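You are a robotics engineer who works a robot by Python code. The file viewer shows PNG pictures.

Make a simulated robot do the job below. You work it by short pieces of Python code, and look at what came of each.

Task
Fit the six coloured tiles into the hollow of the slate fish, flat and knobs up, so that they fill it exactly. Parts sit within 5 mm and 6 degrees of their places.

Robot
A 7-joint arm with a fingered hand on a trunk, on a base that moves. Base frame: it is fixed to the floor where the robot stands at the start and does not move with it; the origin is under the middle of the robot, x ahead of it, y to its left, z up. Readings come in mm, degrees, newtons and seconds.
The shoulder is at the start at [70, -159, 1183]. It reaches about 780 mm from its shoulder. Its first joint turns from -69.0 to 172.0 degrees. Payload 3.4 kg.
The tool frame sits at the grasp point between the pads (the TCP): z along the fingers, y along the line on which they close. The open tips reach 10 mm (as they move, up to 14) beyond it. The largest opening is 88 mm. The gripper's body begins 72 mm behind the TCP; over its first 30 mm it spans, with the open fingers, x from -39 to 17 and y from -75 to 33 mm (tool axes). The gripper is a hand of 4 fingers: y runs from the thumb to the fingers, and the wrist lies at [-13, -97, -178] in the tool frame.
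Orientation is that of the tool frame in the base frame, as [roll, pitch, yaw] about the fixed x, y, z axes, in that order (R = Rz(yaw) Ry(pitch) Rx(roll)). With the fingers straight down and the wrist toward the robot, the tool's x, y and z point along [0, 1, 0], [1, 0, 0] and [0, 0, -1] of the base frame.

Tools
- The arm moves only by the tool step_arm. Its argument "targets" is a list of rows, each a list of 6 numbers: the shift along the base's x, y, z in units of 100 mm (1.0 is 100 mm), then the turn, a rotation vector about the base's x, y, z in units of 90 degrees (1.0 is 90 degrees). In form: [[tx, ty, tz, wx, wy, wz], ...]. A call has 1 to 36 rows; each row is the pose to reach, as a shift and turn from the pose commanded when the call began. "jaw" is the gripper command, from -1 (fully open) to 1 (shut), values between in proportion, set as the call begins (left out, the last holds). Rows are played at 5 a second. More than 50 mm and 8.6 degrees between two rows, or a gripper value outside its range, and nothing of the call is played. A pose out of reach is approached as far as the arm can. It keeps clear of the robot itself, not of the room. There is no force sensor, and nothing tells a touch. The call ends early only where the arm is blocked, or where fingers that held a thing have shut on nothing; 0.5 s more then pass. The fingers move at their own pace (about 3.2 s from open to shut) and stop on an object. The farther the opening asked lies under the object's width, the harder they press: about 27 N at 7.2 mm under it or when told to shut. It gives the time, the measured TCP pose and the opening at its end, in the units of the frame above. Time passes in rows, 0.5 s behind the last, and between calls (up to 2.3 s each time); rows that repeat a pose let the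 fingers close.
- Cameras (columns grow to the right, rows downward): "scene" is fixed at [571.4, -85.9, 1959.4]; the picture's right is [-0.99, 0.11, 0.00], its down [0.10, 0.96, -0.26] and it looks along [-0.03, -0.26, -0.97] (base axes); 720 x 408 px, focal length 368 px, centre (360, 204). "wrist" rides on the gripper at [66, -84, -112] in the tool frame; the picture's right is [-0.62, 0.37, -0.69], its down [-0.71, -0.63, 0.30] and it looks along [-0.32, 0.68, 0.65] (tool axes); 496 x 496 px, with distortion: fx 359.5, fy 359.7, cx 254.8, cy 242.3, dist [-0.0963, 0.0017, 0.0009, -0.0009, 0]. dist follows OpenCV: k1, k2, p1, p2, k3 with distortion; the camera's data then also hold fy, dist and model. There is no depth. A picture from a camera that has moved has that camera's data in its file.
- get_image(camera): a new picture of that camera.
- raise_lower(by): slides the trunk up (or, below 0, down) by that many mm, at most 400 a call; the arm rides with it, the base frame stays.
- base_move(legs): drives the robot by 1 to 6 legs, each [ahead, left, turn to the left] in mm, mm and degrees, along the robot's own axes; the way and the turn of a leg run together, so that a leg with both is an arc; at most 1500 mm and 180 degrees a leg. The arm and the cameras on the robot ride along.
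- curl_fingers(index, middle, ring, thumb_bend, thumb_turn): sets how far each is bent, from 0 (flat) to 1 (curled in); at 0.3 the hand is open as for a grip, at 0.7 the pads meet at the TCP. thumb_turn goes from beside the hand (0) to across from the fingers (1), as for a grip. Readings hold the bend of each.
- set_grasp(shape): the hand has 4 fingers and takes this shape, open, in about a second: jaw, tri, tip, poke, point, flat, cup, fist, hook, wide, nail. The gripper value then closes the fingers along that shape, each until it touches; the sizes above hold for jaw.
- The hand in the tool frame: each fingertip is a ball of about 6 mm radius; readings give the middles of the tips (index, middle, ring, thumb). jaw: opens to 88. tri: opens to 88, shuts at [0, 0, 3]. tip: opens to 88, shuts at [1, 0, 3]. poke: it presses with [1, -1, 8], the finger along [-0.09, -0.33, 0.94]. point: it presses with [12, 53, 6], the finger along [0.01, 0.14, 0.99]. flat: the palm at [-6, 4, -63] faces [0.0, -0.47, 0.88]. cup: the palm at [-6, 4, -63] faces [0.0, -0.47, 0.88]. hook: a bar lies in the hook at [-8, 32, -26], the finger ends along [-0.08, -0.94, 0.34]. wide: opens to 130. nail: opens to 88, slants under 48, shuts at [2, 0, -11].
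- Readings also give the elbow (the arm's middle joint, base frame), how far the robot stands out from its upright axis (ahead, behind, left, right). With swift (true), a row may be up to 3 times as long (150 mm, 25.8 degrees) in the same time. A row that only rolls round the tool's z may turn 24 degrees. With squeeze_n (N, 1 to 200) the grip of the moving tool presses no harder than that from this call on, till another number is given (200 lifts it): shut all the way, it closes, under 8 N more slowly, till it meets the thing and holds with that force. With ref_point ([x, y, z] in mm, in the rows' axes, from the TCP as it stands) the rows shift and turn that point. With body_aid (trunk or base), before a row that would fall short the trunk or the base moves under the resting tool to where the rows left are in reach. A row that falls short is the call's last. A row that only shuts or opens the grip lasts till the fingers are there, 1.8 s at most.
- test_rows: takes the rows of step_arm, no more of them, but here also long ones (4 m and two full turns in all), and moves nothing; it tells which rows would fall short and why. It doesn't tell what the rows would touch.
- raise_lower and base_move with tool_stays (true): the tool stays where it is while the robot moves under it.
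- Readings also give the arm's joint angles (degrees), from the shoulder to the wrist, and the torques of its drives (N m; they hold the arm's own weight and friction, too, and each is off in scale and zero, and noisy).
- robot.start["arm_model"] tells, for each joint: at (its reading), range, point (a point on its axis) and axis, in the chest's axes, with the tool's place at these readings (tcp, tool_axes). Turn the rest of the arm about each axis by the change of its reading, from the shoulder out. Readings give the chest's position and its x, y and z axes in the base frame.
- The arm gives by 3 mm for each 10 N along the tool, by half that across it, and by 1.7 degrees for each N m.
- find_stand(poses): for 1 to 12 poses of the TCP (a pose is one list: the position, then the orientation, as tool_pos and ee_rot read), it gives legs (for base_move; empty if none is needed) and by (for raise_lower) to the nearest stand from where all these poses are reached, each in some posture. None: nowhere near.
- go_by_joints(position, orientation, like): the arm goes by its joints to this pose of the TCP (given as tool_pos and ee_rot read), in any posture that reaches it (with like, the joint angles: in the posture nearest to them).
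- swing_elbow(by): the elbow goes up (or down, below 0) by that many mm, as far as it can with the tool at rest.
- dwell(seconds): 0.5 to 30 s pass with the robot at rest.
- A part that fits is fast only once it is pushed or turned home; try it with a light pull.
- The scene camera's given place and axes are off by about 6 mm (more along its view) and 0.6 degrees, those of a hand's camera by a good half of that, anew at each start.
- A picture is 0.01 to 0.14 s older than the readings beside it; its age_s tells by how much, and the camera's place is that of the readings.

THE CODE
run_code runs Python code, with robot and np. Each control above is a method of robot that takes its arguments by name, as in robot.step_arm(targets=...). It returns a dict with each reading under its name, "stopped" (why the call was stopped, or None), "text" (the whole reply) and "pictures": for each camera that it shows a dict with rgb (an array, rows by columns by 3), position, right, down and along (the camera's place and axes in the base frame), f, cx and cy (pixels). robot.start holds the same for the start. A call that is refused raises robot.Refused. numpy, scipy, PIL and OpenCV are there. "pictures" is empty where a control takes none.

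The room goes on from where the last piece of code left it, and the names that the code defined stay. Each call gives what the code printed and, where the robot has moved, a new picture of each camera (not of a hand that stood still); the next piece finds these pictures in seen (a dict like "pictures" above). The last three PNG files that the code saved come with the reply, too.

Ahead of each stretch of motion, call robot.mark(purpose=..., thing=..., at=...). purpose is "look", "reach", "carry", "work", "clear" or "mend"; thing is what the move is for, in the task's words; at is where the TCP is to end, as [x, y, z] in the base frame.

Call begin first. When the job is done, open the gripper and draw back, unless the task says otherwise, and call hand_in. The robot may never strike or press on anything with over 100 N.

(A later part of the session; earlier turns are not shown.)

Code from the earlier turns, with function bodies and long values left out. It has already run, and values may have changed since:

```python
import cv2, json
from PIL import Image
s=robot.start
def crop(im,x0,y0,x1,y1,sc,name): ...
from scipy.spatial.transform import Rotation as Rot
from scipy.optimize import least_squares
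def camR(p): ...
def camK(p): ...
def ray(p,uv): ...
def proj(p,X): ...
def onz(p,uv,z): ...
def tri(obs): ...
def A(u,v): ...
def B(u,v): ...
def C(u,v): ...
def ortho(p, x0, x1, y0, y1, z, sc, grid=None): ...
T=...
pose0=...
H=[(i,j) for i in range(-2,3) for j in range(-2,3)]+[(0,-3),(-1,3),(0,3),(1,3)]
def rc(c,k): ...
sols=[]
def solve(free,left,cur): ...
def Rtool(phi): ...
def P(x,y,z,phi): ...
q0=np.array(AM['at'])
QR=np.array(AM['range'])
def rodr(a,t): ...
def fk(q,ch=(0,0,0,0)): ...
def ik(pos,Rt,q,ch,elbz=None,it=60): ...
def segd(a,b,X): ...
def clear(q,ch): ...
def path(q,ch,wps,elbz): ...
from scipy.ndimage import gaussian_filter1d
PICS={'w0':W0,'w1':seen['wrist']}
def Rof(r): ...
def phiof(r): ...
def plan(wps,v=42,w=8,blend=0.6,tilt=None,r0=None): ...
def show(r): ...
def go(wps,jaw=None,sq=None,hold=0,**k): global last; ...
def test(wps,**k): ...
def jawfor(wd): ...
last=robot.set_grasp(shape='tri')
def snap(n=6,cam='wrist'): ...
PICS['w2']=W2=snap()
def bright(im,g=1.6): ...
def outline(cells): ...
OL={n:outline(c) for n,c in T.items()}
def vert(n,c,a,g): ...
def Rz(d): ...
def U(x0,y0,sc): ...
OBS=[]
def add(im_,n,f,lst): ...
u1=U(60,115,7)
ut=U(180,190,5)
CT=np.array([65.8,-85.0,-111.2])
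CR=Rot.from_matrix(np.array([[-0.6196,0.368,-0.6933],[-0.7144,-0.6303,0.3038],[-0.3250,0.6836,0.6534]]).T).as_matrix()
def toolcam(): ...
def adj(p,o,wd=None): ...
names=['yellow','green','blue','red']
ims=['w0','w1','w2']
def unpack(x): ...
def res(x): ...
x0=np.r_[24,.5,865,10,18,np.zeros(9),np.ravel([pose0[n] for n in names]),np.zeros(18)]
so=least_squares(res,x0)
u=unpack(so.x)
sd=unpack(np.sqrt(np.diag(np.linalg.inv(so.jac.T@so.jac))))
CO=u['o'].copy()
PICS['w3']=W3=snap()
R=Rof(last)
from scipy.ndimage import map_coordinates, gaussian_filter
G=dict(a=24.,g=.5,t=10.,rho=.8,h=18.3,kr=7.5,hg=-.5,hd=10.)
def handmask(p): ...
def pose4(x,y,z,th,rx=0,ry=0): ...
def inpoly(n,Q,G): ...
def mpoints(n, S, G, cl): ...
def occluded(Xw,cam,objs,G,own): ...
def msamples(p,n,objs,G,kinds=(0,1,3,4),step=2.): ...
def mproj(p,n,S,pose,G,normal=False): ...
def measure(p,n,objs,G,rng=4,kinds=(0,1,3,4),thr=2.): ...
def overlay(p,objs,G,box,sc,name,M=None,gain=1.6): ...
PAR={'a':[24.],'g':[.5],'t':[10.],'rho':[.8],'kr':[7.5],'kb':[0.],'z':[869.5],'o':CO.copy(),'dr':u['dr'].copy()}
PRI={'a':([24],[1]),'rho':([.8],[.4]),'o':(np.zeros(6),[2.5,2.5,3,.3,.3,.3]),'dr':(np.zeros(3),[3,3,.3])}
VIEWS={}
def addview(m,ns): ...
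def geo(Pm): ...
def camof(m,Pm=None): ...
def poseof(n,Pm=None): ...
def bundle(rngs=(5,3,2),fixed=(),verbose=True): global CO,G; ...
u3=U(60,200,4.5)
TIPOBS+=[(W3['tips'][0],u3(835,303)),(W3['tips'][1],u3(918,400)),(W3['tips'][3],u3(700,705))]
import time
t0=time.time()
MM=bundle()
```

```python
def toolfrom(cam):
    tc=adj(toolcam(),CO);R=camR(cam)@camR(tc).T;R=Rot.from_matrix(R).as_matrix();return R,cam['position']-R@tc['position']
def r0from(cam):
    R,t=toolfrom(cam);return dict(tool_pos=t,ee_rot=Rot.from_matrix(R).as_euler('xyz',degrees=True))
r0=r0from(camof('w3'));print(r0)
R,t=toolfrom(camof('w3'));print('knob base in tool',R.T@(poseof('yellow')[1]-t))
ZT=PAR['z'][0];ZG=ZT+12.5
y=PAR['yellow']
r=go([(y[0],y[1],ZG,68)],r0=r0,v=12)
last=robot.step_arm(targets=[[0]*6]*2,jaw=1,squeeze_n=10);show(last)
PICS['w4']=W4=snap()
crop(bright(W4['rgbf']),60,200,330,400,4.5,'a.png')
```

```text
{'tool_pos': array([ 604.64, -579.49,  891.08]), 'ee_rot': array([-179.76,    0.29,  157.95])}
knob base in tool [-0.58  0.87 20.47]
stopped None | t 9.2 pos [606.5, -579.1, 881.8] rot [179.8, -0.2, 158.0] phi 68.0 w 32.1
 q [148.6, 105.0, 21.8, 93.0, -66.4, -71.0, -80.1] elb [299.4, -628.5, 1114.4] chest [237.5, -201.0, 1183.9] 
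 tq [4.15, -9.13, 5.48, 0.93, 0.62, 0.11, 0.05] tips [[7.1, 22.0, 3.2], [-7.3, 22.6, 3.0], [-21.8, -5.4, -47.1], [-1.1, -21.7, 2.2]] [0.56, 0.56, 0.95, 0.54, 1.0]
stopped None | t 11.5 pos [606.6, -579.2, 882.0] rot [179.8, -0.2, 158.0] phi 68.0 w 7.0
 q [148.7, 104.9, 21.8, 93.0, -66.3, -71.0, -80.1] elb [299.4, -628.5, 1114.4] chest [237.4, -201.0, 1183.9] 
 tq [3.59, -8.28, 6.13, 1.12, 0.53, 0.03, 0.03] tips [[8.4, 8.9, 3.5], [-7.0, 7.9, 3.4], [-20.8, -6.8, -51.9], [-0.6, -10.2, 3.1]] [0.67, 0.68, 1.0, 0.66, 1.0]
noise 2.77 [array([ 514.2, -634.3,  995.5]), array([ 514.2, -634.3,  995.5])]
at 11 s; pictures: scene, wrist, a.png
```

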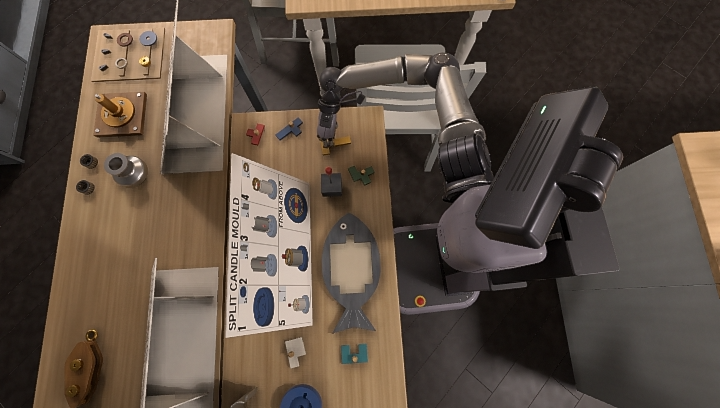

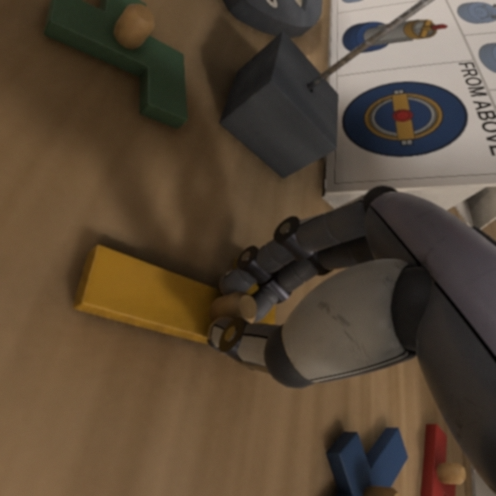

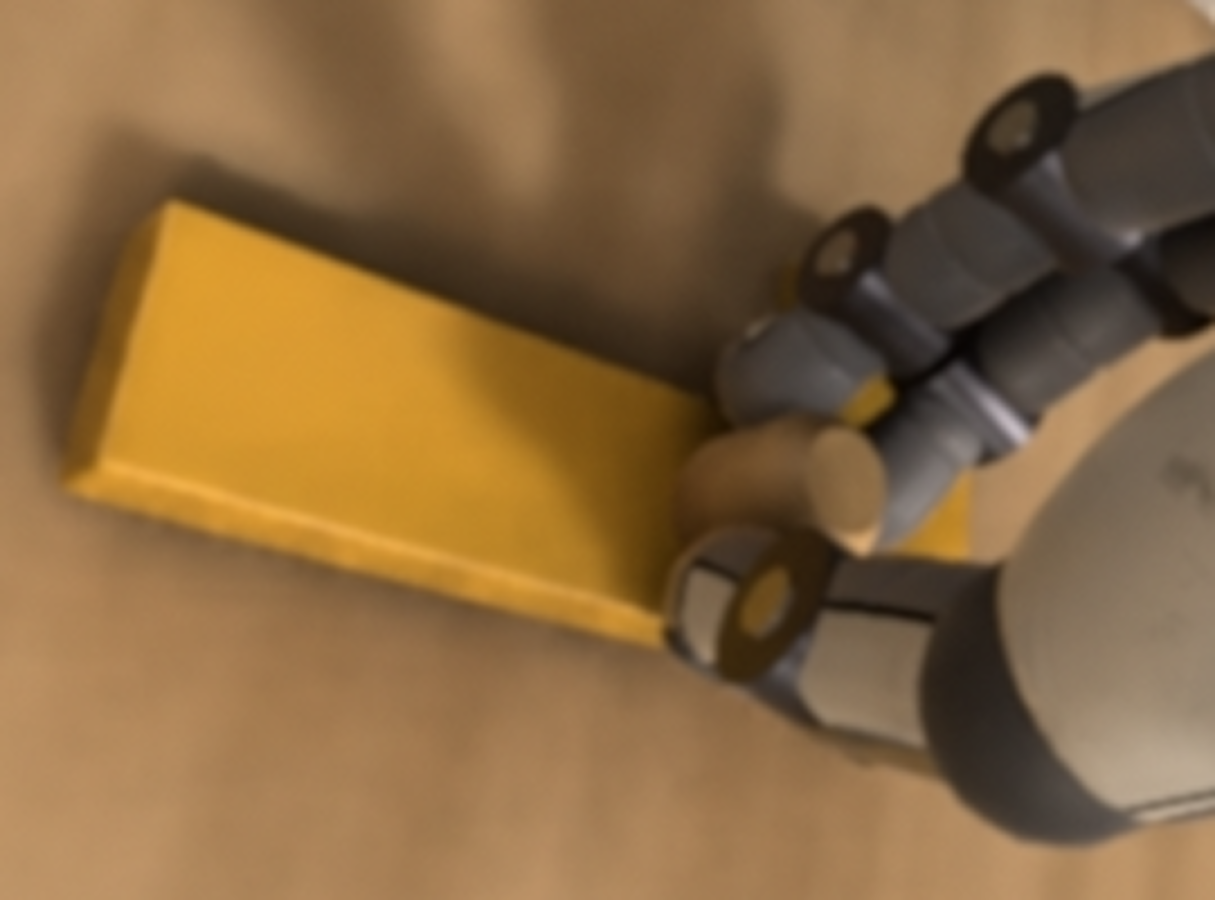

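```python
def handmask(p):
    m=np.zeros((496,496),np.uint8);wd=p['tips'][0][1]-p['tips'][3][1]
    if wd>30: poly=[(496,270),(430,200),(385,184),(360,195),(300,200),(283,218),(255,228),(250,260),(290,288),(325,265),(365,258),(370,264),(325,282),(295,312),(275,345),(240,345),(222,338),(203,365),(215,388),(245,402),(268,400),(290,413),(330,402),(415,368),(470,496),(496,496)]
    else: poly=[(496,270),(430,200),(385,184),(360,196),(300,219),(290,213),(275,225),(270,240),(258,247),(248,243),(235,258),(238,275),(260,290),(285,305),(295,292),(330,272),(340,266),(305,292),(282,322),(248,321),(228,315),(215,345),(240,367),(268,374),(290,391),(345,378),(413,360),(470,496),(496,496)]
    cv2.fillPoly(m,[np.array(poly,np.int32)],1)
    tc=adj(toolcam(),CO)
    for i,rad,back in(((0,15,(275,245)),(1,15,(290,270)),(3,21,(235,368))) if wd>30 else ((0,15,(250,275)),(1,15,(270,292)),(3,22,(240,343)))):
        c=proj(tc,p['tips'][i])[0];cv2.line(m,tuple(int(round(v)) for v in c),back,1,2*rad)
    return m
def fit6(cam,n,x0,sig,others={},rngs=(6,3,2),kinds=(0,1,2,3,4),mu=None):
    x=np.array(x0,float);mu=x.copy() if mu is None else np.array(mu,float)
    for rng in rngs:
        objs=dict(others);objs[n]=pose4(*x);M=S,uv,N=measure(cam,n,objs,G,rng,kinds)
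        wt=np.where(S[:,2]==2,.2,.5)
        def rs(x):
            r_=((mproj(cam,n,S,pose4(*x),G)-uv)*N).sum(1)/(.4 if rng<4 else 1)
            return np.r_[np.sign(r_)*np.sqrt(np.log1p(r_**2))*wt,(x-mu)/sig]
        so=least_squares(rs,x);x=so.x
    r_=((mproj(cam,n,S,pose4(*x),G)-uv)*N).sum(1)
    print(n,x,'+-',np.sqrt(np.diag(np.linalg.inv(so.jac.T@so.jac))),'n',len(S),'medres %.2f'%np.median(np.abs(r_)))
    return x,M
W4['mask']=handmask(W4)
PAR['yellow_g']=np.r_[PAR['yellow'],PAR['z']]
addview('w4',['yellow_g','green','blue','red']);MM=bundle()
c=camof('w4');print(r0from(c))
x,M=fit6(c,'yellow',[*PAR['yellow_g'][:2],PAR['z'][0],PAR['yellow_g'][2],0,0],[2,2,2,5,3,3])
overlay(c,{'yellow':pose4(*x)},G,(60,200,330,400),4.5,'a.png',[M])
def sim(wps,r0=None,q=None,elbz=None,every=2,**k):
    rows,X=plan(wps,r0=r0,**k);q=np.array(last['joint angles'] if q is None else q);ch=(*last['chest position'],last['robot x, y, heading'][2])
    for i,x in enumerate(X):
        q,e,pts=ik(x[:3],Rtool(x[3]),q,ch,elbz)
        if i%every==0 or i==len(X)-1:print(i,np.round(x),np.round(q),'e%.0f'%e,'marg %.0f'%min((q-QR[:,0]).min(),(QR[:,1]-q).min()),'elb',np.round(pts[3]),'clr',np.round(clear(q,ch)))
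sim([(604,-600,950,68),(605.6,-579.8,890,68)],r0=dict(tool_pos=[563.5,-718.7,1141.1],ee_rot=[180,0,90]),q=q0,every=5)
wp=[(604,-580,925,68),(520,-520,950,68),(515,-420,950,64),(585,-300,945,25),(550,-205,925,-28.5)]
sim(wp);test(wp)
```

```text
a [23.9] +- [0.1]
g [0.4] +- [0.08]
t [9.59] +- [0.28]
rho [0.71] +- [0.33]
kr [7.56] +- [0.06]
kb [1.69] +- [0.21]
z [871.01] +- [1.22]
o [ 1.25 -1.96  1.36  0.03 -0.02 -0.42] +- [0.35 0.6  1.11 0.18 0.1  0.16]
dr [-0.62 -1.06  0.18] +- [1.58 1.76 0.12]
yellow [ 605.57 -579.2     3.43] +- [0.88 0.56 0.25]
green [ 519.66 -465.26   18.96] +- [0.9  0.87 0.27]
blue [ 728.81 -649.6    34.79] +- [1.28 0.79 0.26]
red [ 840.08 -634.28  -19.49] +- [1.7  1.18 0.39]
pnw0 [-0.06  0.08  0.07  0.04 -0.   -0.02] +- 
pnw1 [-0.33  0.24 -0.56 -0.01 -0.12 -0.01] +- 
pnw2 [ 0.74 -0.09  0.62 -0.02  0.12 -0.03] +- 
pnw3 [ 0.12  0.77 -0.45 -0.05  0.    0.02] +- 
yellow_g [ 605.56 -578.86    4.29  871.55] +- [0.9  0.59 0.29 1.25]
pnw4 [-0.37 -0.25  0.1  -0.05 -0.01 -0.04] +- 
{'tool_pos': array([ 606.33, -579.54,  883.91]), 'ee_rot': array([179.88,  -0.28, 157.97])}
yellow [ 605.54 -578.98  871.56    4.36    1.11    0.27] +- [0.14 0.18 0.31 0.2  1.06 0.43] n 109 medres 0.09
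0 [ 565. -713. 1133.    3.] [151. 111.  75.  96. -96. -99. -17.] e0 marg 16 elb [ 275. -628. 1115.] clr [281. 322.]
5 [ 587. -651. 1032.   39.] [150. 115.  58.  97. -81. -92. -48.] e0 marg 20 elb [ 269. -621. 1092.] clr [173. 219.]
10 [ 605. -585.  905.   68.] [153. 110.  25.  93. -72. -79. -77.] e0 marg 17 elb [ 292. -625. 1100.] clr [ 93. 115.]
11 [ 606. -580.  890.   68.] [154. 110.  22.  93. -72. -76. -78.] e0 marg 16 elb [ 293. -624. 1097.] clr [ 88. 106.]
0 [ 605. -579.  898.   68.] [147. 106.  26.  94. -67. -73. -79.] e0 marg 23 elb [ 292. -630. 1117.] clr [ 87. 108.]
2 [ 559. -548.  938.   68.] [137. 118.  46. 111. -75. -83. -68.] e0 marg 29 elb [ 243. -614. 1088.] clr [ 66. 137.]
4 [ 519. -482.  950.   66.] [132. 128.  52. 131. -79. -83. -56.] e0 marg 13 elb [ 204. -593. 1069.] clr [ 51. 160.]
6 [ 526. -404.  949.   58.] [132. 124.  43. 144. -91. -70. -32.] e0 marg -0 elb [ 217. -601. 1076.] clr [ 46. 155.]
8 [ 553. -355.  947.   43.] [ 139.  110.   28.  150. -113.  -59.    5.] e0 marg -6 elb [ 272. -626. 1107.] clr [ 46. 129.]
10 [ 578. -308.  945.   27.] [ 135.   69.   25.  151. -140.  -47.   71.] e0 marg -7 elb [ 405. -614. 1246.] clr [ 72. 106.]
12 [ 576. -277.  940.   12.] [ 119.   52.   41.  152. -145.  -65.  102.] e0 marg -8 elb [ 480. -567. 1257.] clr [107. 107.]
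14 [ 566. -249.  934.   -4.] [ 110.   36.   52.  150. -138.  -83.  125.] e0 marg -6 elb [ 537. -506. 1248.] clr [142. 116.]
16 [ 556. -222.  928.  -19.] [ 102.   23.   61.  144. -126.  -96.  143.] e0 marg 0 elb [ 571. -446. 1226.] clr [141. 126.]
18 [ 550. -205.  925.  -28.] [  98.   17.   65.  139. -120. -102.  152.] e0 marg 5 elb [ 582. -414. 1210.] clr [130. 133.]
19 rows
would fall short: row 8, 9, 10, 11, 12, 13, 14, 15, 16, 17, 18, 19 (row 8: joint 4 at its end (1 is at the shoulder); short by 30.0 mm and 8.0 degrees; another posture of the arm reaches the last pose; with body_aid the robot looks for a place from which the rows are in reach)
fingertips at the last pose, as now bent (base frame): [[562.0, -202.0, 923.0], [554.0, -215.0, 923.0], [535.0, -220.0, 978.0], [540.0, -200.0, 923.0]]
at 11 s; pictures: scene, wrist, a.png
```

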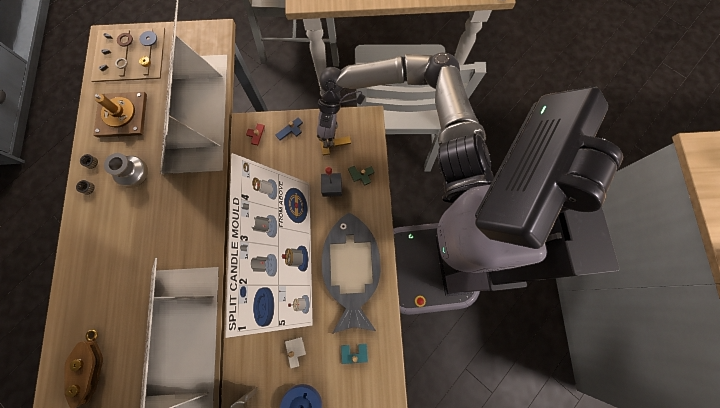

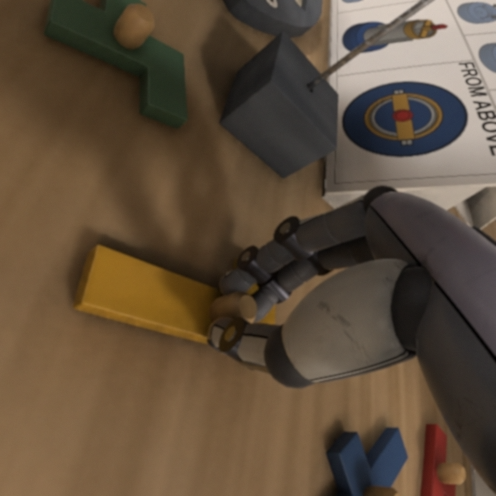

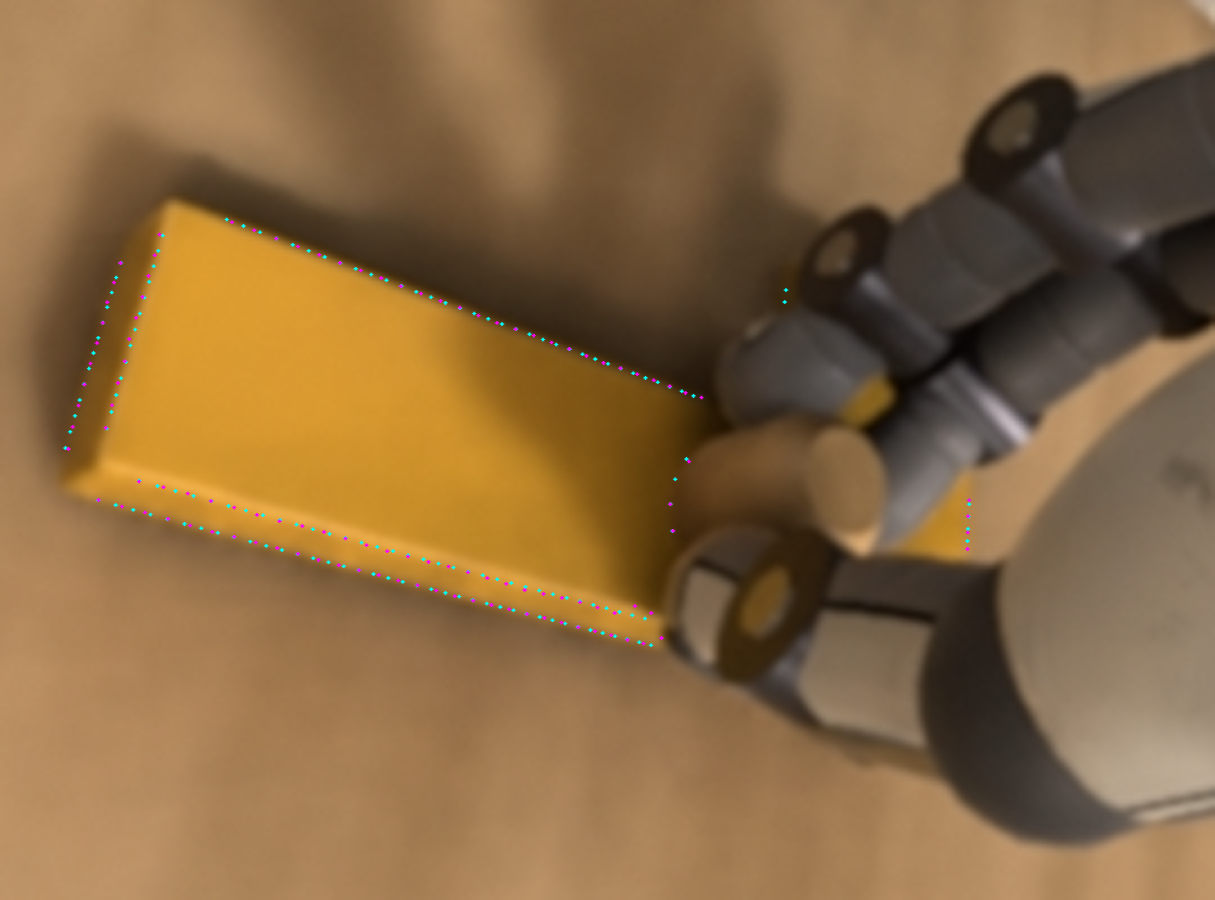

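```python
print('pin head',tri([(camof('w0'),C(665,257)),(camof('w2'),np.array([374,19.]))]))
print('eye',tri([(camof('w0'),C(246,223)),(camof('w2'),np.array([226,36.]))]))
wp=[(605,-580,950,68),(612,-545,1075,66),(622,-435,1090,55),(632,-330,1075,35),(610,-245,985,5),(552,-200,922,-29)]
sim(wp);test(wp)
```

```text
pin head (array([ 615.71, -430.91, 1018.57]), [array([ 0.3, -0.2]), array([-0.6,  0. ])])
eye (array([ 595.54, -304.26,  878.29]), [array([ 0. , -0.1]), array([-0., -0.])])
0 [ 606. -579.  898.   68.] [147. 105.  25.  94. -67. -73. -79.] e0 marg 23 elb [ 294. -631. 1118.] clr [ 88. 108.]
2 [ 606. -574.  970.   68.] [146. 106.  40.  99. -68. -83. -70.] e0 marg 24 elb [ 291. -632. 1123.] clr [ 82. 128.]
4 [ 611. -551. 1047.   66.] [149. 103.  48. 103. -65. -88. -58.] e0 marg 21 elb [ 302. -635. 1141.] clr [ 72. 145.]
6 [ 618. -484. 1083.   60.] [150.  99.  49. 115. -65. -82. -38.] e0 marg 20 elb [ 312. -638. 1158.] clr [ 56. 140.]
8 [ 625. -405. 1085.   49.] [149.  91.  48. 128. -73. -67. -12.] e0 marg 16 elb [ 331. -638. 1189.] clr [ 66. 135.]
10 [ 629. -330. 1069.   34.] [146.  76.  46. 138. -91. -55.  28.] e0 marg 6 elb [ 372. -624. 1247.] clr [101. 124.]
12 [ 620. -283. 1026.   19.] [ 138.   59.   45.  145. -115.  -54.   74.] e0 marg -1 elb [ 429. -586. 1293.] clr [114. 112.]
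14 [ 606. -244.  983.    3.] [ 126.   39.   51.  145. -126.  -67.  111.] e0 marg -1 elb [ 504. -518. 1305.] clr [139. 105.]
16 [ 581. -222.  953.  -12.] [ 117.   25.   56.  144. -123.  -82.  135.] e0 marg 0 elb [ 550. -453. 1289.] clr [165. 115.]
18 [ 557. -204.  928.  -26.] [ 108.   13.   59.  139. -116.  -92.  153.] e0 marg 5 elb [ 576. -398. 1258.] clr [175. 127.]
19 [ 552. -200.  922.  -29.] [ 107.   11.   60.  137. -114.  -94.  157.] e0 marg 7 elb [ 579. -387. 1251.] clr [173. 130.]
20 rows
would fall short: row 14, 15, 16, 17, 18, 19, 20 (row 14: joint 4 at its end (1 is at the shoulder); short by 32.0 mm and 8.0 degrees; another posture of the arm reaches the last pose; with body_aid the robot looks for a place from which the rows are in reach)
fingertips at the last pose, as now bent (base frame): [[564.0, -197.0, 920.0], [555.0, -210.0, 920.0], [537.0, -215.0, 975.0], [542.0, -195.0, 920.0]]
at 11 s; pictures: scene, wrist
```

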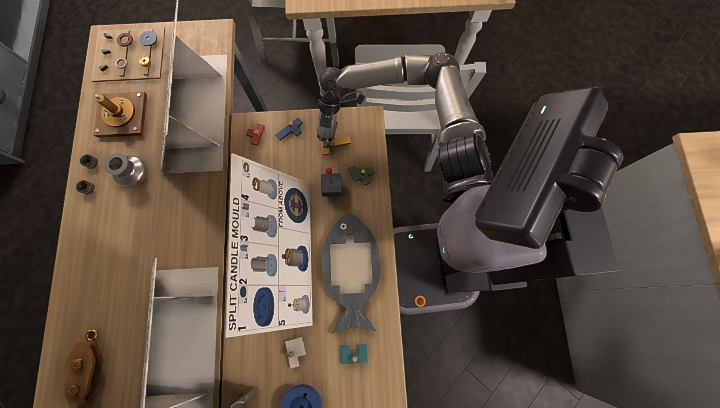

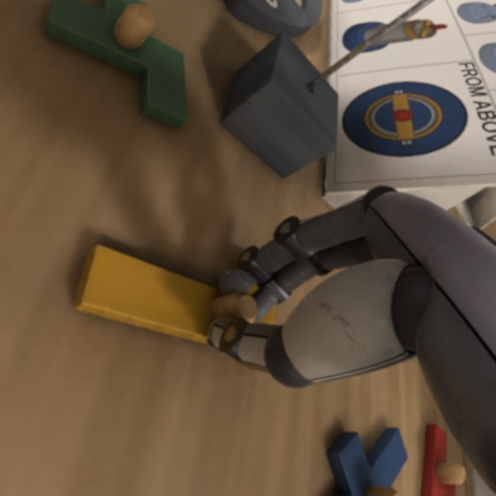

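```python
def okay(wps,**k):
    rows,X=plan(wps,**k);t=robot.test_rows(targets=rows)['text'];ok=t.startswith('every row');print(len(rows),t.split('\n')[0]);return ok
wp=[(605,-580,950,68),(614,-545,1075,66),(635,-435,1090,55),(665,-330,1070,38),(650,-225,975,8),(560,-190,918,-29)]
sim(wp)
if okay(wp):
    robot.mark(purpose='carry',thing='yellow tile',at=[537,-189,890])
    go(wp)
    PICS['w5']=W5=snap();W5['mask']=handmask(W5)
    crop(bright(W5['rgbf'],1.3),0,0,496,496,2.5,'a.png')
```

```text
0 [ 606. -579.  898.   68.] [147. 105.  26.  94. -67. -73. -79.] e0 marg 23 elb [ 294. -631. 1118.] clr [ 88. 108.]
2 [ 607. -573.  972.   68.] [146. 106.  40.  99. -68. -83. -69.] e0 marg 24 elb [ 291. -632. 1124.] clr [ 82. 128.]
4 [ 613. -549. 1051.   66.] [149. 102.  47. 103. -64. -88. -57.] e0 marg 21 elb [ 304. -636. 1144.] clr [ 72. 145.]
6 [ 627. -479. 1084.   59.] [150.  96.  48. 114. -65. -79. -38.] e0 marg 20 elb [ 318. -638. 1168.] clr [ 57. 133.]
8 [ 645. -400. 1083.   49.] [148.  85.  45. 124. -71. -62. -13.] e0 marg 20 elb [ 346. -635. 1211.] clr [ 74. 117.]
10 [ 662. -323. 1060.   35.] [144.  67.  43. 131. -88. -47.  26.] e0 marg 13 elb [ 398. -608. 1275.] clr [108.  93.]
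12 [ 656. -266. 1012.   20.] [ 135.   49.   44.  136. -116.  -48.   76.] e0 marg 8 elb [ 462. -556. 1310.] clr [122.  75.]
14 [ 639. -223.  970.    4.] [ 123.   33.   51.  136. -126.  -63.  110.] e0 marg 8 elb [ 525. -490. 1304.] clr [154.  71.]
16 [ 602. -206.  945.  -12.] [ 116.   21.   55.  138. -123.  -79.  134.] e0 marg 6 elb [ 557. -437. 1286.] clr [177.  93.]
18 [ 568. -193.  923.  -26.] [ 108.   11.   59.  135. -116.  -90.  152.] e0 marg 9 elb [ 577. -388. 1259.] clr [178. 116.]
19 [ 560. -190.  918.  -29.] [ 107.    9.   59.  134. -114.  -92.  156.] e0 marg 10 elb [ 580. -377. 1251.] clr [176. 121.]
20 every row is in reach
stopped None | t 16.1 pos [561.7, -190.9, 918.8] rot [179.9, 0.0, 61.4] phi -28.6 w 5.9
 q [107.9, 8.9, 59.4, 134.5, -113.3, -91.5, 155.9] elb [579.7, -374.5, 1253.4] chest [238.2, -199.3, 1182.3] 
 tq [8.06, 0.28, 4.52, -0.16, 0.03, -0.43, 0.09] tips [[7.5, 9.9, 3.6], [-7.9, 7.9, 3.1], [-21.1, -3.3, -54.8], [0.5, -10.1, 3.4]] [0.65, 0.68, 1.0, 0.67, 1.0]
noise 2.55 [array([ 517.7,  -93.2, 1030.1]), array([ 517.7,  -93.2, 1030.1])]
at 16 s; pictures: scene, wrist, a.png
```

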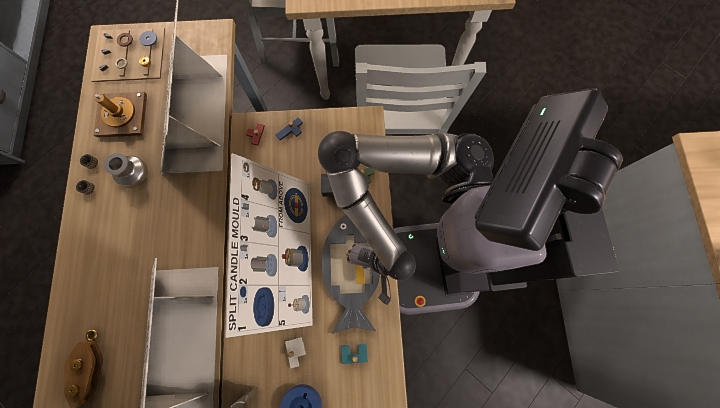

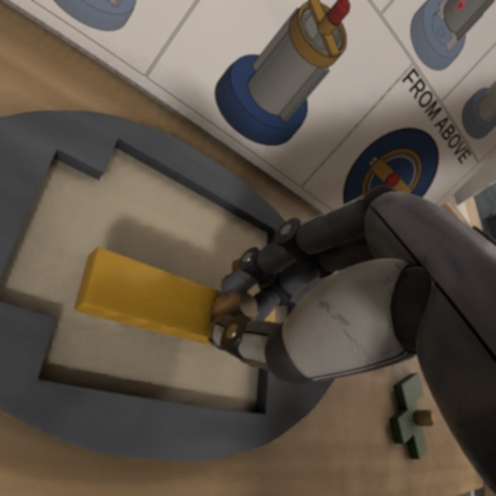

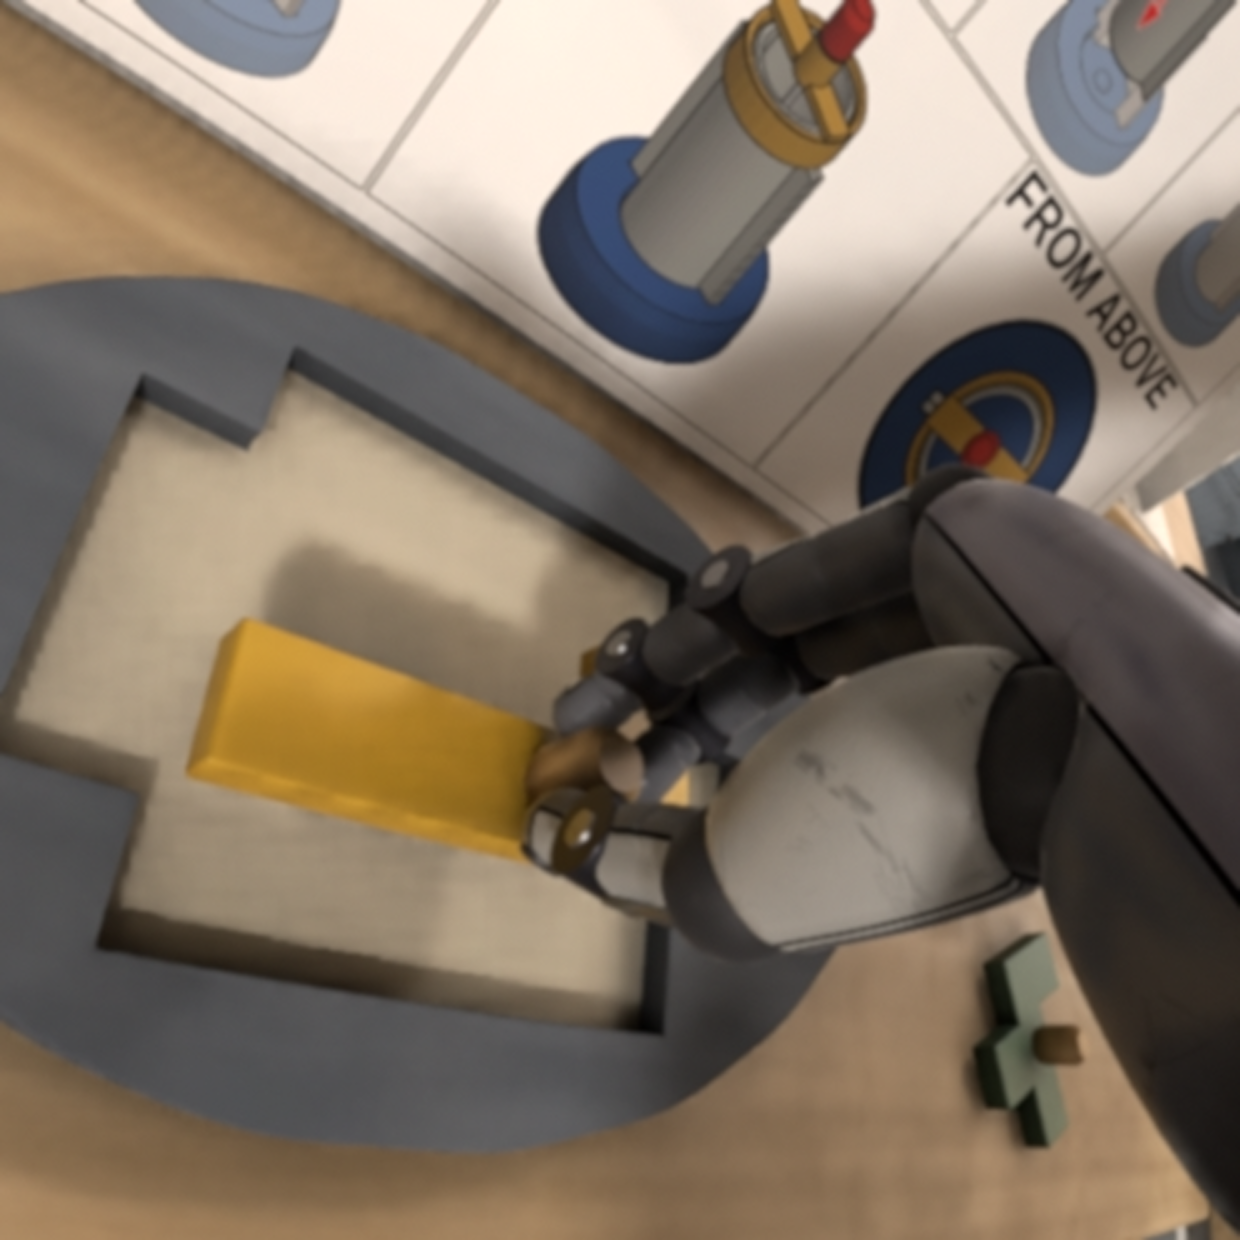

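```python
_mp=mpoints
def mpoints(n,S,G,cl):
    X,D=_mp(n,S,G,cl);m=S[:,2]==5
    if m.any():
        an=np.arctan2(cl[1],cl[0])+np.pi+S[m,1];kq=G.get('kq',2.5);o=np.c_[np.cos(an),np.sin(an),0*an]
        Xc=o*(G['kr']-kq)+[0,0,G['h']-kq];Dm=np.c_[-np.sin(an),np.cos(an),0*an]
        w=np.cross(Dm,Xc-cl);w/=np.linalg.norm(w,axis=1,keepdims=True);w*=np.sign((w*(o+[0,0,1])).sum(1))[:,None]
        X[m]=Xc+kq*w;D[m]=Dm
    return X,D
def msamples(p,n,objs,G,kinds=(0,1,3,4),step=2.):
    R,t=objs[n];cl=(p['position']-t)@R;v,nn=OL[n];S=[]
    if 3 in kinds:kinds=tuple(kinds)+(5,)
    for e in range(len(v)):
        A_,B_=v[e]*G['a'],v[(e+1)%len(v)]*G['a'];L=np.linalg.norm(B_-A_);d=(B_-A_)/L;o=np.array([d[1],-d[0]])
        dd=(cl[:2]-A_)@o;front=dd>0;thin=abs(dd)*9/cl[2]<1.5
        for f in np.arange(3,L-2.9,step)/L:
            if n=='H':
                if front:S.append((e,f,0))
                else:S+=[(e,f,1)]+([] if thin else[(e,f,2)])
            elif front:S+=[(e,f,1)]+([] if thin else[(e,f,2)])
            else:S.append((e,f,0))
    if n!='H':
        S+=[(e,z,3) for e in(0,1) for z in np.arange(4,15,2.)]+[(0,a_,4) for a_ in np.linspace(-1,1,7)]+[(0,a_,5) for a_ in np.linspace(-1.4,1.4,13)]
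    S=np.array([x for x in S if x[2] in kinds],float)
    X,D=mpoints(n,S,G,cl);Xw=X@R.T+t
    bad=np.zeros(len(S),bool)
    for sh in(-2,0,2):
        oc,ok_=occluded(Xw+sh*(D@R.T)*(S[:,2:3]<3),p['position'],objs,G,n);bad|=oc|(ok_&(S[:,2]<3))
    c=(Xw-p['position'])@camR(p);bad|=(c[:,2]<10)|(np.hypot(c[:,0],c[:,1])>1.3*c[:,2])
    uv=proj(p,Xw);hh,ww=p['rgb'].shape[:2];bad|=(uv<4).any(1)|(uv[:,0]>ww-5)|(uv[:,1]>hh-5)
    if 'mask' in p:
        mk=p['mask'][np.clip(uv[:,1],0,hh-1).astype(int),np.clip(uv[:,0],0,ww-1).astype(int)]>0
        if p.get('held')==n:mk&=S[:,2]!=5
        bad|=mk
    return S[~bad]
def geo(Pm):
    g=dict(G);g.update({k:Pm[k][0] for k in('a','g','t','rho','kr','kb','hg','hd','h','kq') if k in Pm});return g
PAR.update(h=[18.3],kq=[2.5],hg=[-1.],hd=[8.]);PRI['kq']=([2.5],[1])
W4['held']=W5['held']='yellow'
def intool(cam,x):
    R,t=toolfrom(cam);Rt,tt=pose4(*x);return R.T@Rt,R.T@(tt-t)
def x6(R,t):
    th=np.degrees(np.arctan2(R[1,0]-R[0,1],R[0,0]+R[1,1]));rv=np.degrees(Rot.from_matrix(R@Rz(-th)).as_rotvec());return np.r_[t,th,rv[:2]]
def fromtool(cam,g):
    R,t=toolfrom(cam);return x6(R@g[0],t+R@g[1])
grip=intool(camof('w4'),x)
c=camof('w5');u5=U(0,0,2.5)
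cs=onz(c,[u5(296,347),u5(97,945),u5(663,1035),u5(686,578),u5(143,373)],878.3);print(cs)
cen=cs[:4].mean(0);print(cen)
xh=fromtool(c,grip);print(xh)
xH,M=fit6(c,'H',[cen[0],cen[1],878.3,-3.5,0,0],[3,3,.01,3,.01,.01],others={'yellow':pose4(*xh)})
PAR['H']=np.array([xH[0],xH[1],xH[3],xH[2]]);W5['extra']={'yellow':pose4(*xh)}
addview('w5',['H','green']);VIEWS['w0']=['yellow','green','red','H'];VIEWS['w2']=names+['H']
import inspect
_meas=measure
def measure(p,n,objs,G,rng=4,kinds=(0,1,3,4),thr=2.):
    if n=='H':kinds=(0,1,2)
    return _meas(p,n,objs,G,rng,kinds,thr)
MM=bundle()
c=camof('w5');xh,M=fit6(c,'yellow',fromtool(c,grip),[2,2,2,5,3,3])
x4,_=fit6(camof('w4'),'yellow',x,[2,2,2,5,3,3])
overlay(c,{'H':poseof('H'),'green':poseof('green'),'yellow':pose4(*xh)},G,(0,120,450,470),3,'a.png',[MM['w5','H'],MM['w5','green'],M])
overlay(c,{'yellow':pose4(*xh)},G,(60,220,300,370),5.5,'b.png',[M])
```

```text
[[ 647.26 -137.15  878.3 ]
 [ 528.89 -130.5   878.3 ]
 [ 522.18 -249.56  878.3 ]
 [ 639.56 -255.08  878.3 ]
 [ 625.1  -111.88  878.3 ]]
[ 584.47 -193.07  878.3 ]
[ 561.52 -190.95  906.55  -92.2    -0.04   -0.93]
H [ 585.35 -193.63  878.3    -3.15   -0.     -0.  ] +- [0.06 0.05 0.01 0.07 0.01 0.01] n 275 medres 0.78
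a [23.93] +- [0.06]
g [0.39] +- [0.07]
t [9.59] +- [0.26]
rho [0.71] +- [0.32]
kr [7.53] +- [0.05]
kb [1.64] +- [0.19]
z [870.67] +- [0.73]
o [ 1.22 -2.21  1.47 -0.09  0.01 -0.31] +- [0.32 0.49 0.97 0.11 0.07 0.09]
dr [-0.23  0.17  0.16] +- [1.28 1.28 0.12]
yellow [ 605.81 -579.23    3.25] +- [0.58 0.42 0.15]
green [ 520.15 -464.9    18.78] +- [0.58 0.46 0.17]
blue [ 728.94 -650.13   34.63] +- [0.69 0.59 0.18]
red [ 840.36 -635.1   -19.61] +- [0.85 0.73 0.34]
pnw0 [-0.09  0.04  0.07  0.02  0.03 -0.03] +- 
pnw1 [-0.37  0.24 -0.61 -0.01 -0.12 -0.01] +- 
pnw2 [ 0.71  0.01  0.66 -0.02  0.12 -0.02] +- 
pnw3 [ 0.14  0.84 -0.34 -0.06 -0.01  0.02] +- 
yellow_g [ 605.82 -578.84    4.13  871.15] +- [0.6  0.45 0.2  0.78]
pnw4 [-0.44 -0.18  0.24 -0.07 -0.01 -0.04] +- 
h [18.48] +- [0.38]
kq [4.59] +- [0.6]
hg [-0.42] +- [0.12]
hd [7.87] +- [0.12]
H [ 585.02 -193.92   -3.33  877.39] +- [0.65 0.63 0.12 0.73]
pnw5 [ 0.24  0.07 -0.28 -0.    0.01  0.03] +- 
yellow [ 561.62 -191.94  905.92  -92.39   -0.92    2.71] +- [0.14 0.15 0.28 0.23 0.38 0.75] n 117 medres 0.16
yellow [ 605.8  -578.82  871.18    4.11   -0.19   -0.09] +- [0.14 0.14 0.24 0.21 0.74 0.37] n 121 medres 0.11
at 16 s; pictures: a.png, b.png
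```

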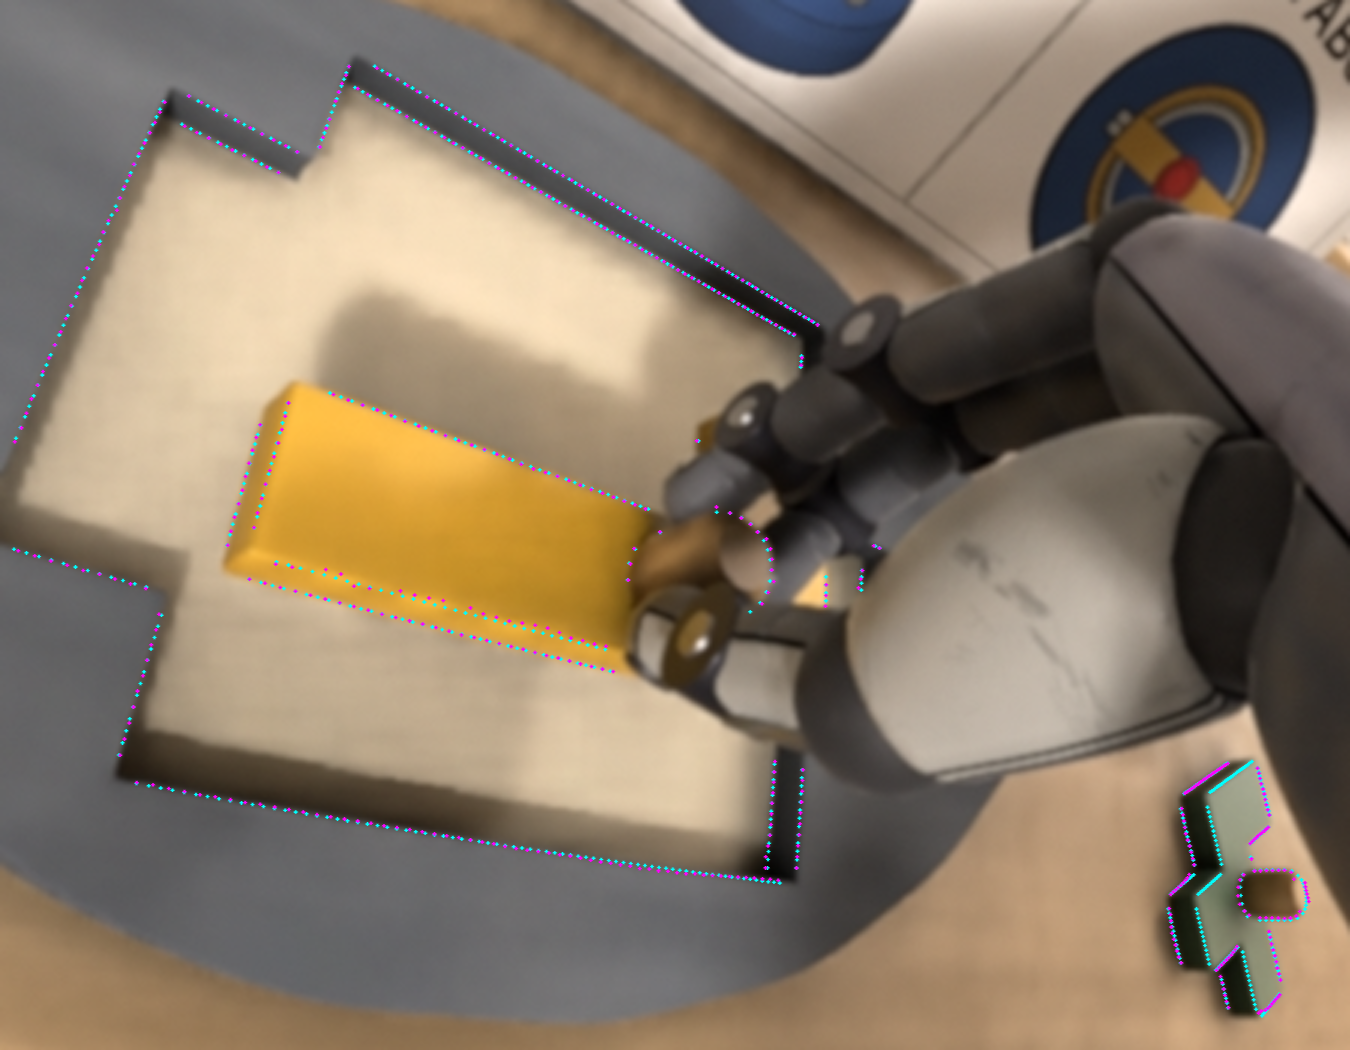

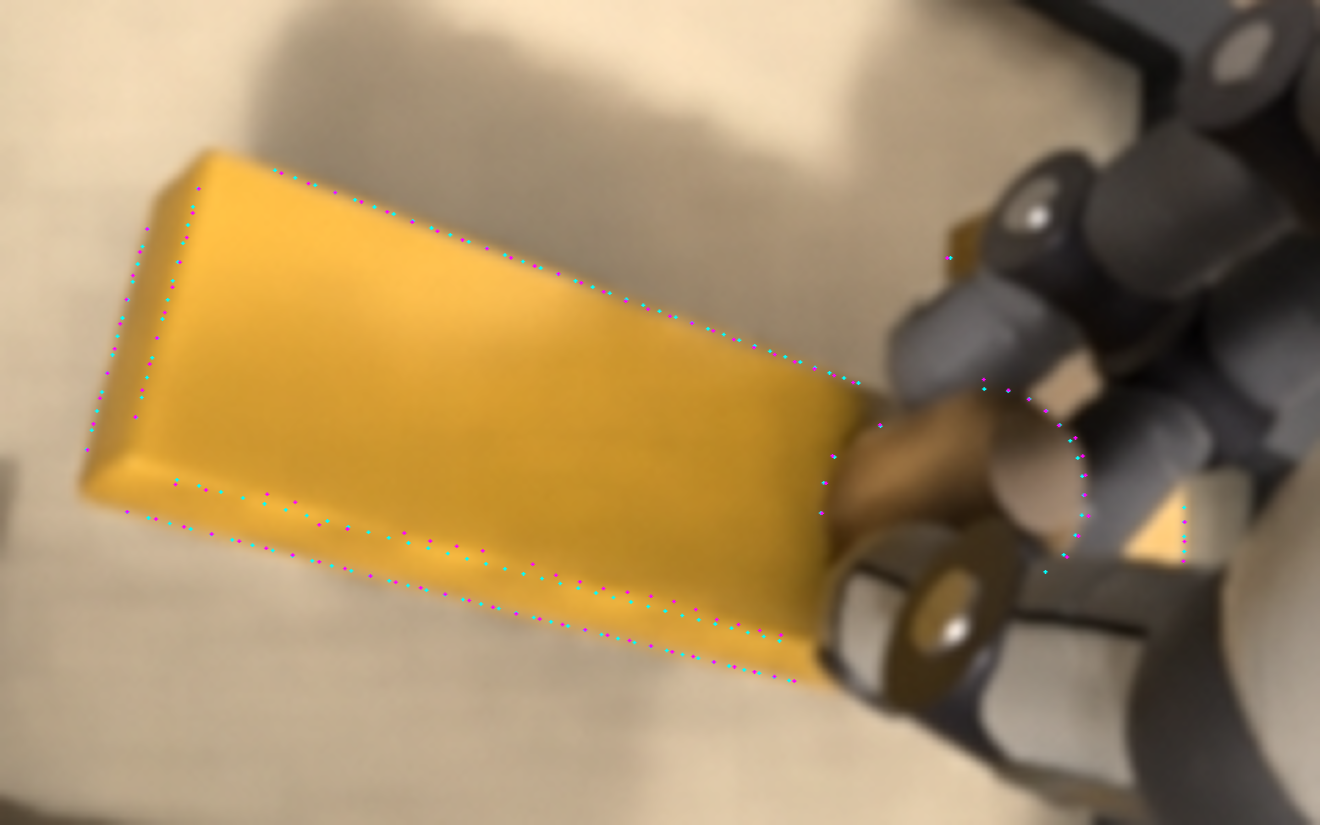

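```python
SOL=sols[0]
def goal(n,dx=0,dy=0,dz=0,dth=0,Hx=None):
    RH,tH=poseof('H') if Hx is None else pose4(*Hx);(i,j),k=SOL[n]
    return x6(RH@Rz(90*k+dth),tH+RH@[i*G['a']+dx,j*G['a']+dy,G['t']-G['hd']+dz])
def relH(n,x,Hx=None):
    RH,tH=poseof('H') if Hx is None else pose4(*Hx);R,t=pose4(*x);(i,j),k=SOL[n]
    v=x6(RH.T@R@Rz(-90*k),RH.T@(t-tH)-[i*G['a'],j*G['a'],G['t']-G['hd']]);return v
def tilerows(cam,xh,goals,ns):
    R,t=toolfrom(cam);Rc,tc=pose4(*xh);rows=[];prev=np.zeros(6)
    for g,n_ in zip(goals,ns):
        Rg,tg=pose4(*g);Rd=Rg@Rc.T;row=np.r_[(Rd@(t-tc)+tg-t)/100,Rot.from_matrix(Rd).as_rotvec()/(np.pi/2)]
        for a in np.arange(1,n_+1)/n_:rows.append((prev+(row-prev)*a).tolist())
        prev=row
    print('shift',prev[:3]*100,'turn',prev[3:]*90);return rows
def play(rows,**k):
    global last
    last=robot.step_arm(targets=rows,**k);show(last)
PLACED={};NP=[5]
def look(held=None,box=(0,100,420,460),sc=3,refit=True,extra=(),gain=1.6):
    global c,xh,xH,grip,key
    NP[0]+=1;key='w%d'%NP[0];PICS[key]=p=snap();p['mask']=handmask(p);p['held']=held;c=camof(key)
    objs={n:pose4(*goal(n,*v[:4])) for n,v in PLACED.items()}
    if held:xh=fromtool(c,grip);objs[held]=pose4(*xh)
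    h=PAR['H'];xH,M=fit6(c,'H',[h[0],h[1],h[3],h[2],0,0],[1,1,1,.2,.15,.15],others=objs,rngs=(4,3,2));Ms=[M];objs['H']=pose4(*xH)
    for n,v in PLACED.items():objs[n]=pose4(*goal(n,*v[:4],Hx=xH))
    if held:
        xh,M=fit6(c,held,xh,[1,1,1,3,2,2],others=objs,rngs=(4,3,2));Ms.append(M);objs[held]=pose4(*xh);grip=intool(c,xh)
        print('   HELD rel',relH(held,xh,xH),'in tool',grip[1])
    p['rel']={}
    if refit:
        for n,v in PLACED.items():
            try:
                x,M=fit6(c,n,goal(n,*v[:4],Hx=xH),[1,1,.2,2,.2,.2],others=objs,rngs=(3,2,2));Ms.append(M);objs[n]=pose4(*x);p['rel'][n]=relH(n,x,xH);print('   rel',n,p['rel'][n])
            except Exception as e:print(n,'not seen',e)
    p['objs']=objs;overlay(c,objs,G,box,sc,'a.png',Ms,gain)
grip=intool(c,xh);print(relH('yellow',xh))
robot.mark(purpose='carry',thing='yellow tile',at=[537,-191,892])
play(tilerows(c,xh,[goal('yellow',3,-2.5,14),goal('yellow',2.5,-2.5,3)],[3,3]))
look('yellow')
```

```text
[24.37  0.62 26.81  0.94 -1.07  2.65]
shift [-22.65  -2.03 -23.86] turn [ 0.9  -2.72 -0.94]
stopped None | t 17.7 pos [537.7, -191.7, 895.0] rot [178.2, -1.9, 60.4] phi -29.7 w 6.7
 q [103.9, 3.4, 55.8, 136.1, -117.4, -94.1, 166.3] elb [585.1, -351.6, 1233.9] chest [238.3, -199.3, 1182.3] 
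 tq [7.57, 0.6, 3.7, 0.07, -0.04, -0.4, 0.06] tips [[6.8, 9.2, 4.0], [-7.9, 7.9, 3.1], [-21.1, -3.3, -54.8], [0.4, -11.0, 2.1]] [0.67, 0.68, 1.0, 0.66, 1.0]
noise 1.26 [array([ 493.3,  -93.9, 1006.2]), array([ 493.3,  -93.9, 1006.2])]
H [ 586.5  -193.71  877.89   -3.45   -0.05   -0.05] +- [0.13 0.06 0.19 0.06 0.08 0.1 ] n 251 medres 0.12
yellow [ 540.52 -191.9   882.26  -91.75    1.04   -0.17] +- [0.15 0.17 0.32 0.29 0.4  0.81] n 118 medres 0.25
   HELD rel [ 1.85 -0.97  2.68  1.7   1.09 -0.05] in tool [ 0.01  0.77 13.34]
at 18 s; pictures: scene, wrist, a.png
```

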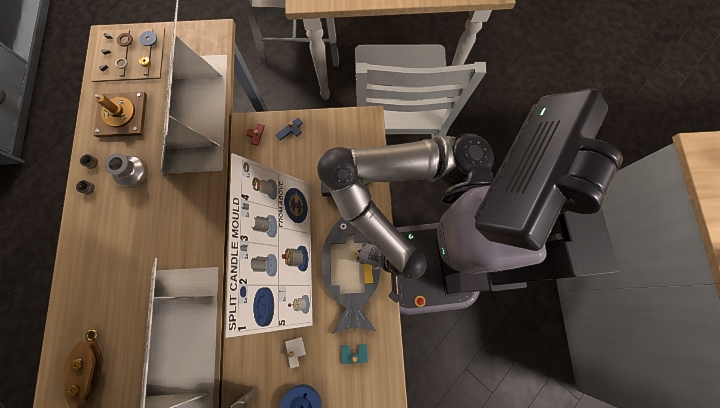

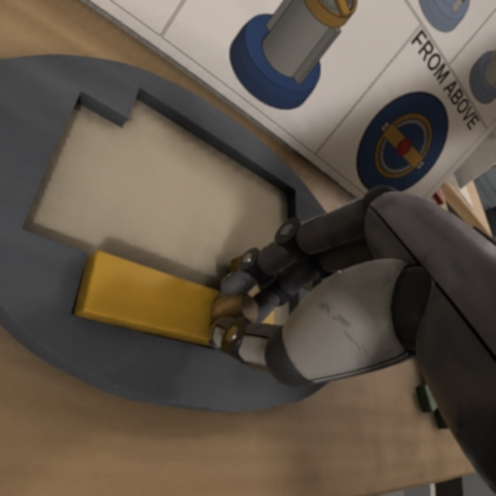

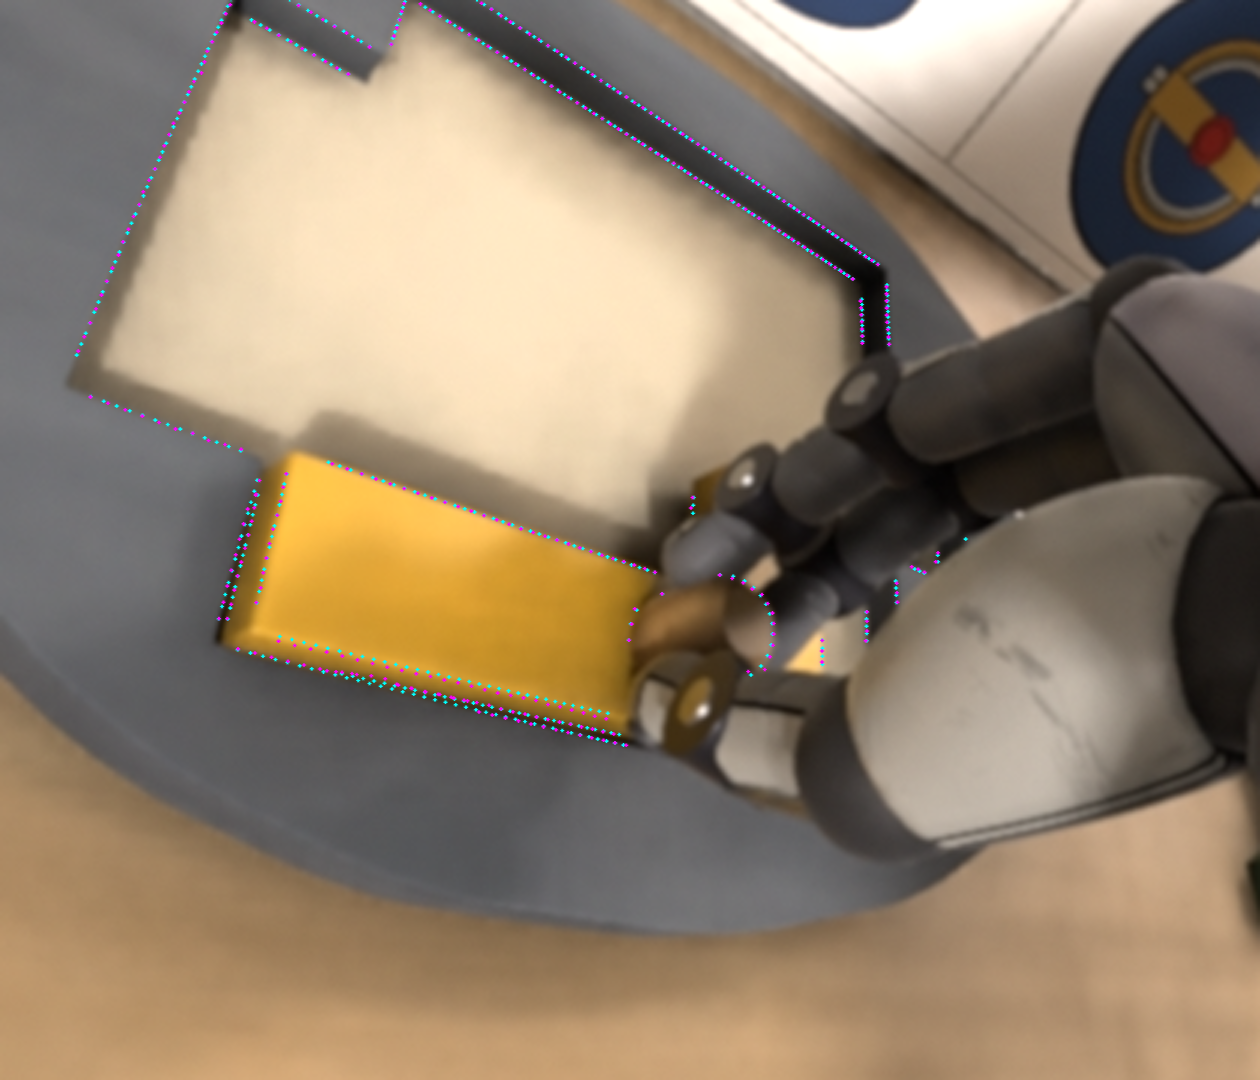

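```python
play(tilerows(c,xh,[goal('yellow',-.6,.5,0)],[2]))
look('yellow',box=(40,200,320,380),sc=4.5)
```

```text
shift [-3.79  1.57 -3.15] turn [-1.03  0.18 -1.58]
stopped None | t 18.5 pos [535.2, -190.1, 893.3] rot [177.8, -1.0, 58.9] phi -31.1 w 6.6
 q [103.1, 2.0, 56.2, 134.9, -115.6, -95.3, 167.4] elb [582.1, -343.3, 1230.8] chest [238.6, -199.2, 1182.3] 
 tq [7.15, 0.03, 3.82, 0.9, 0.38, -0.08, 0.02] tips [[6.8, 9.2, 4.0], [-7.9, 7.9, 3.1], [-21.1, -3.3, -54.8], [0.4, -11.0, 2.1]] [0.67, 0.68, 1.0, 0.66, 1.0]
noise 3.61 [array([ 492.2,  -90.6, 1002.1]), array([ 492.2,  -90.6, 1002.1])]
H [ 585.81 -194.2   877.75   -3.27   -0.04   -0.05] +- [0.11 0.07 0.18 0.06 0.08 0.09] n 253 medres 0.09
yellow [ 537.32 -191.32  880.57  -93.38    0.86   -0.67] +- [0.26 0.38 0.45 0.35 0.44 0.9 ] n 64 medres 0.14
   HELD rel [-0.72  0.12  1.15 -0.11  0.93 -0.57] in tool [ 0.48  0.68 12.66]
at 19 s; pictures: scene, wrist, a.png
```

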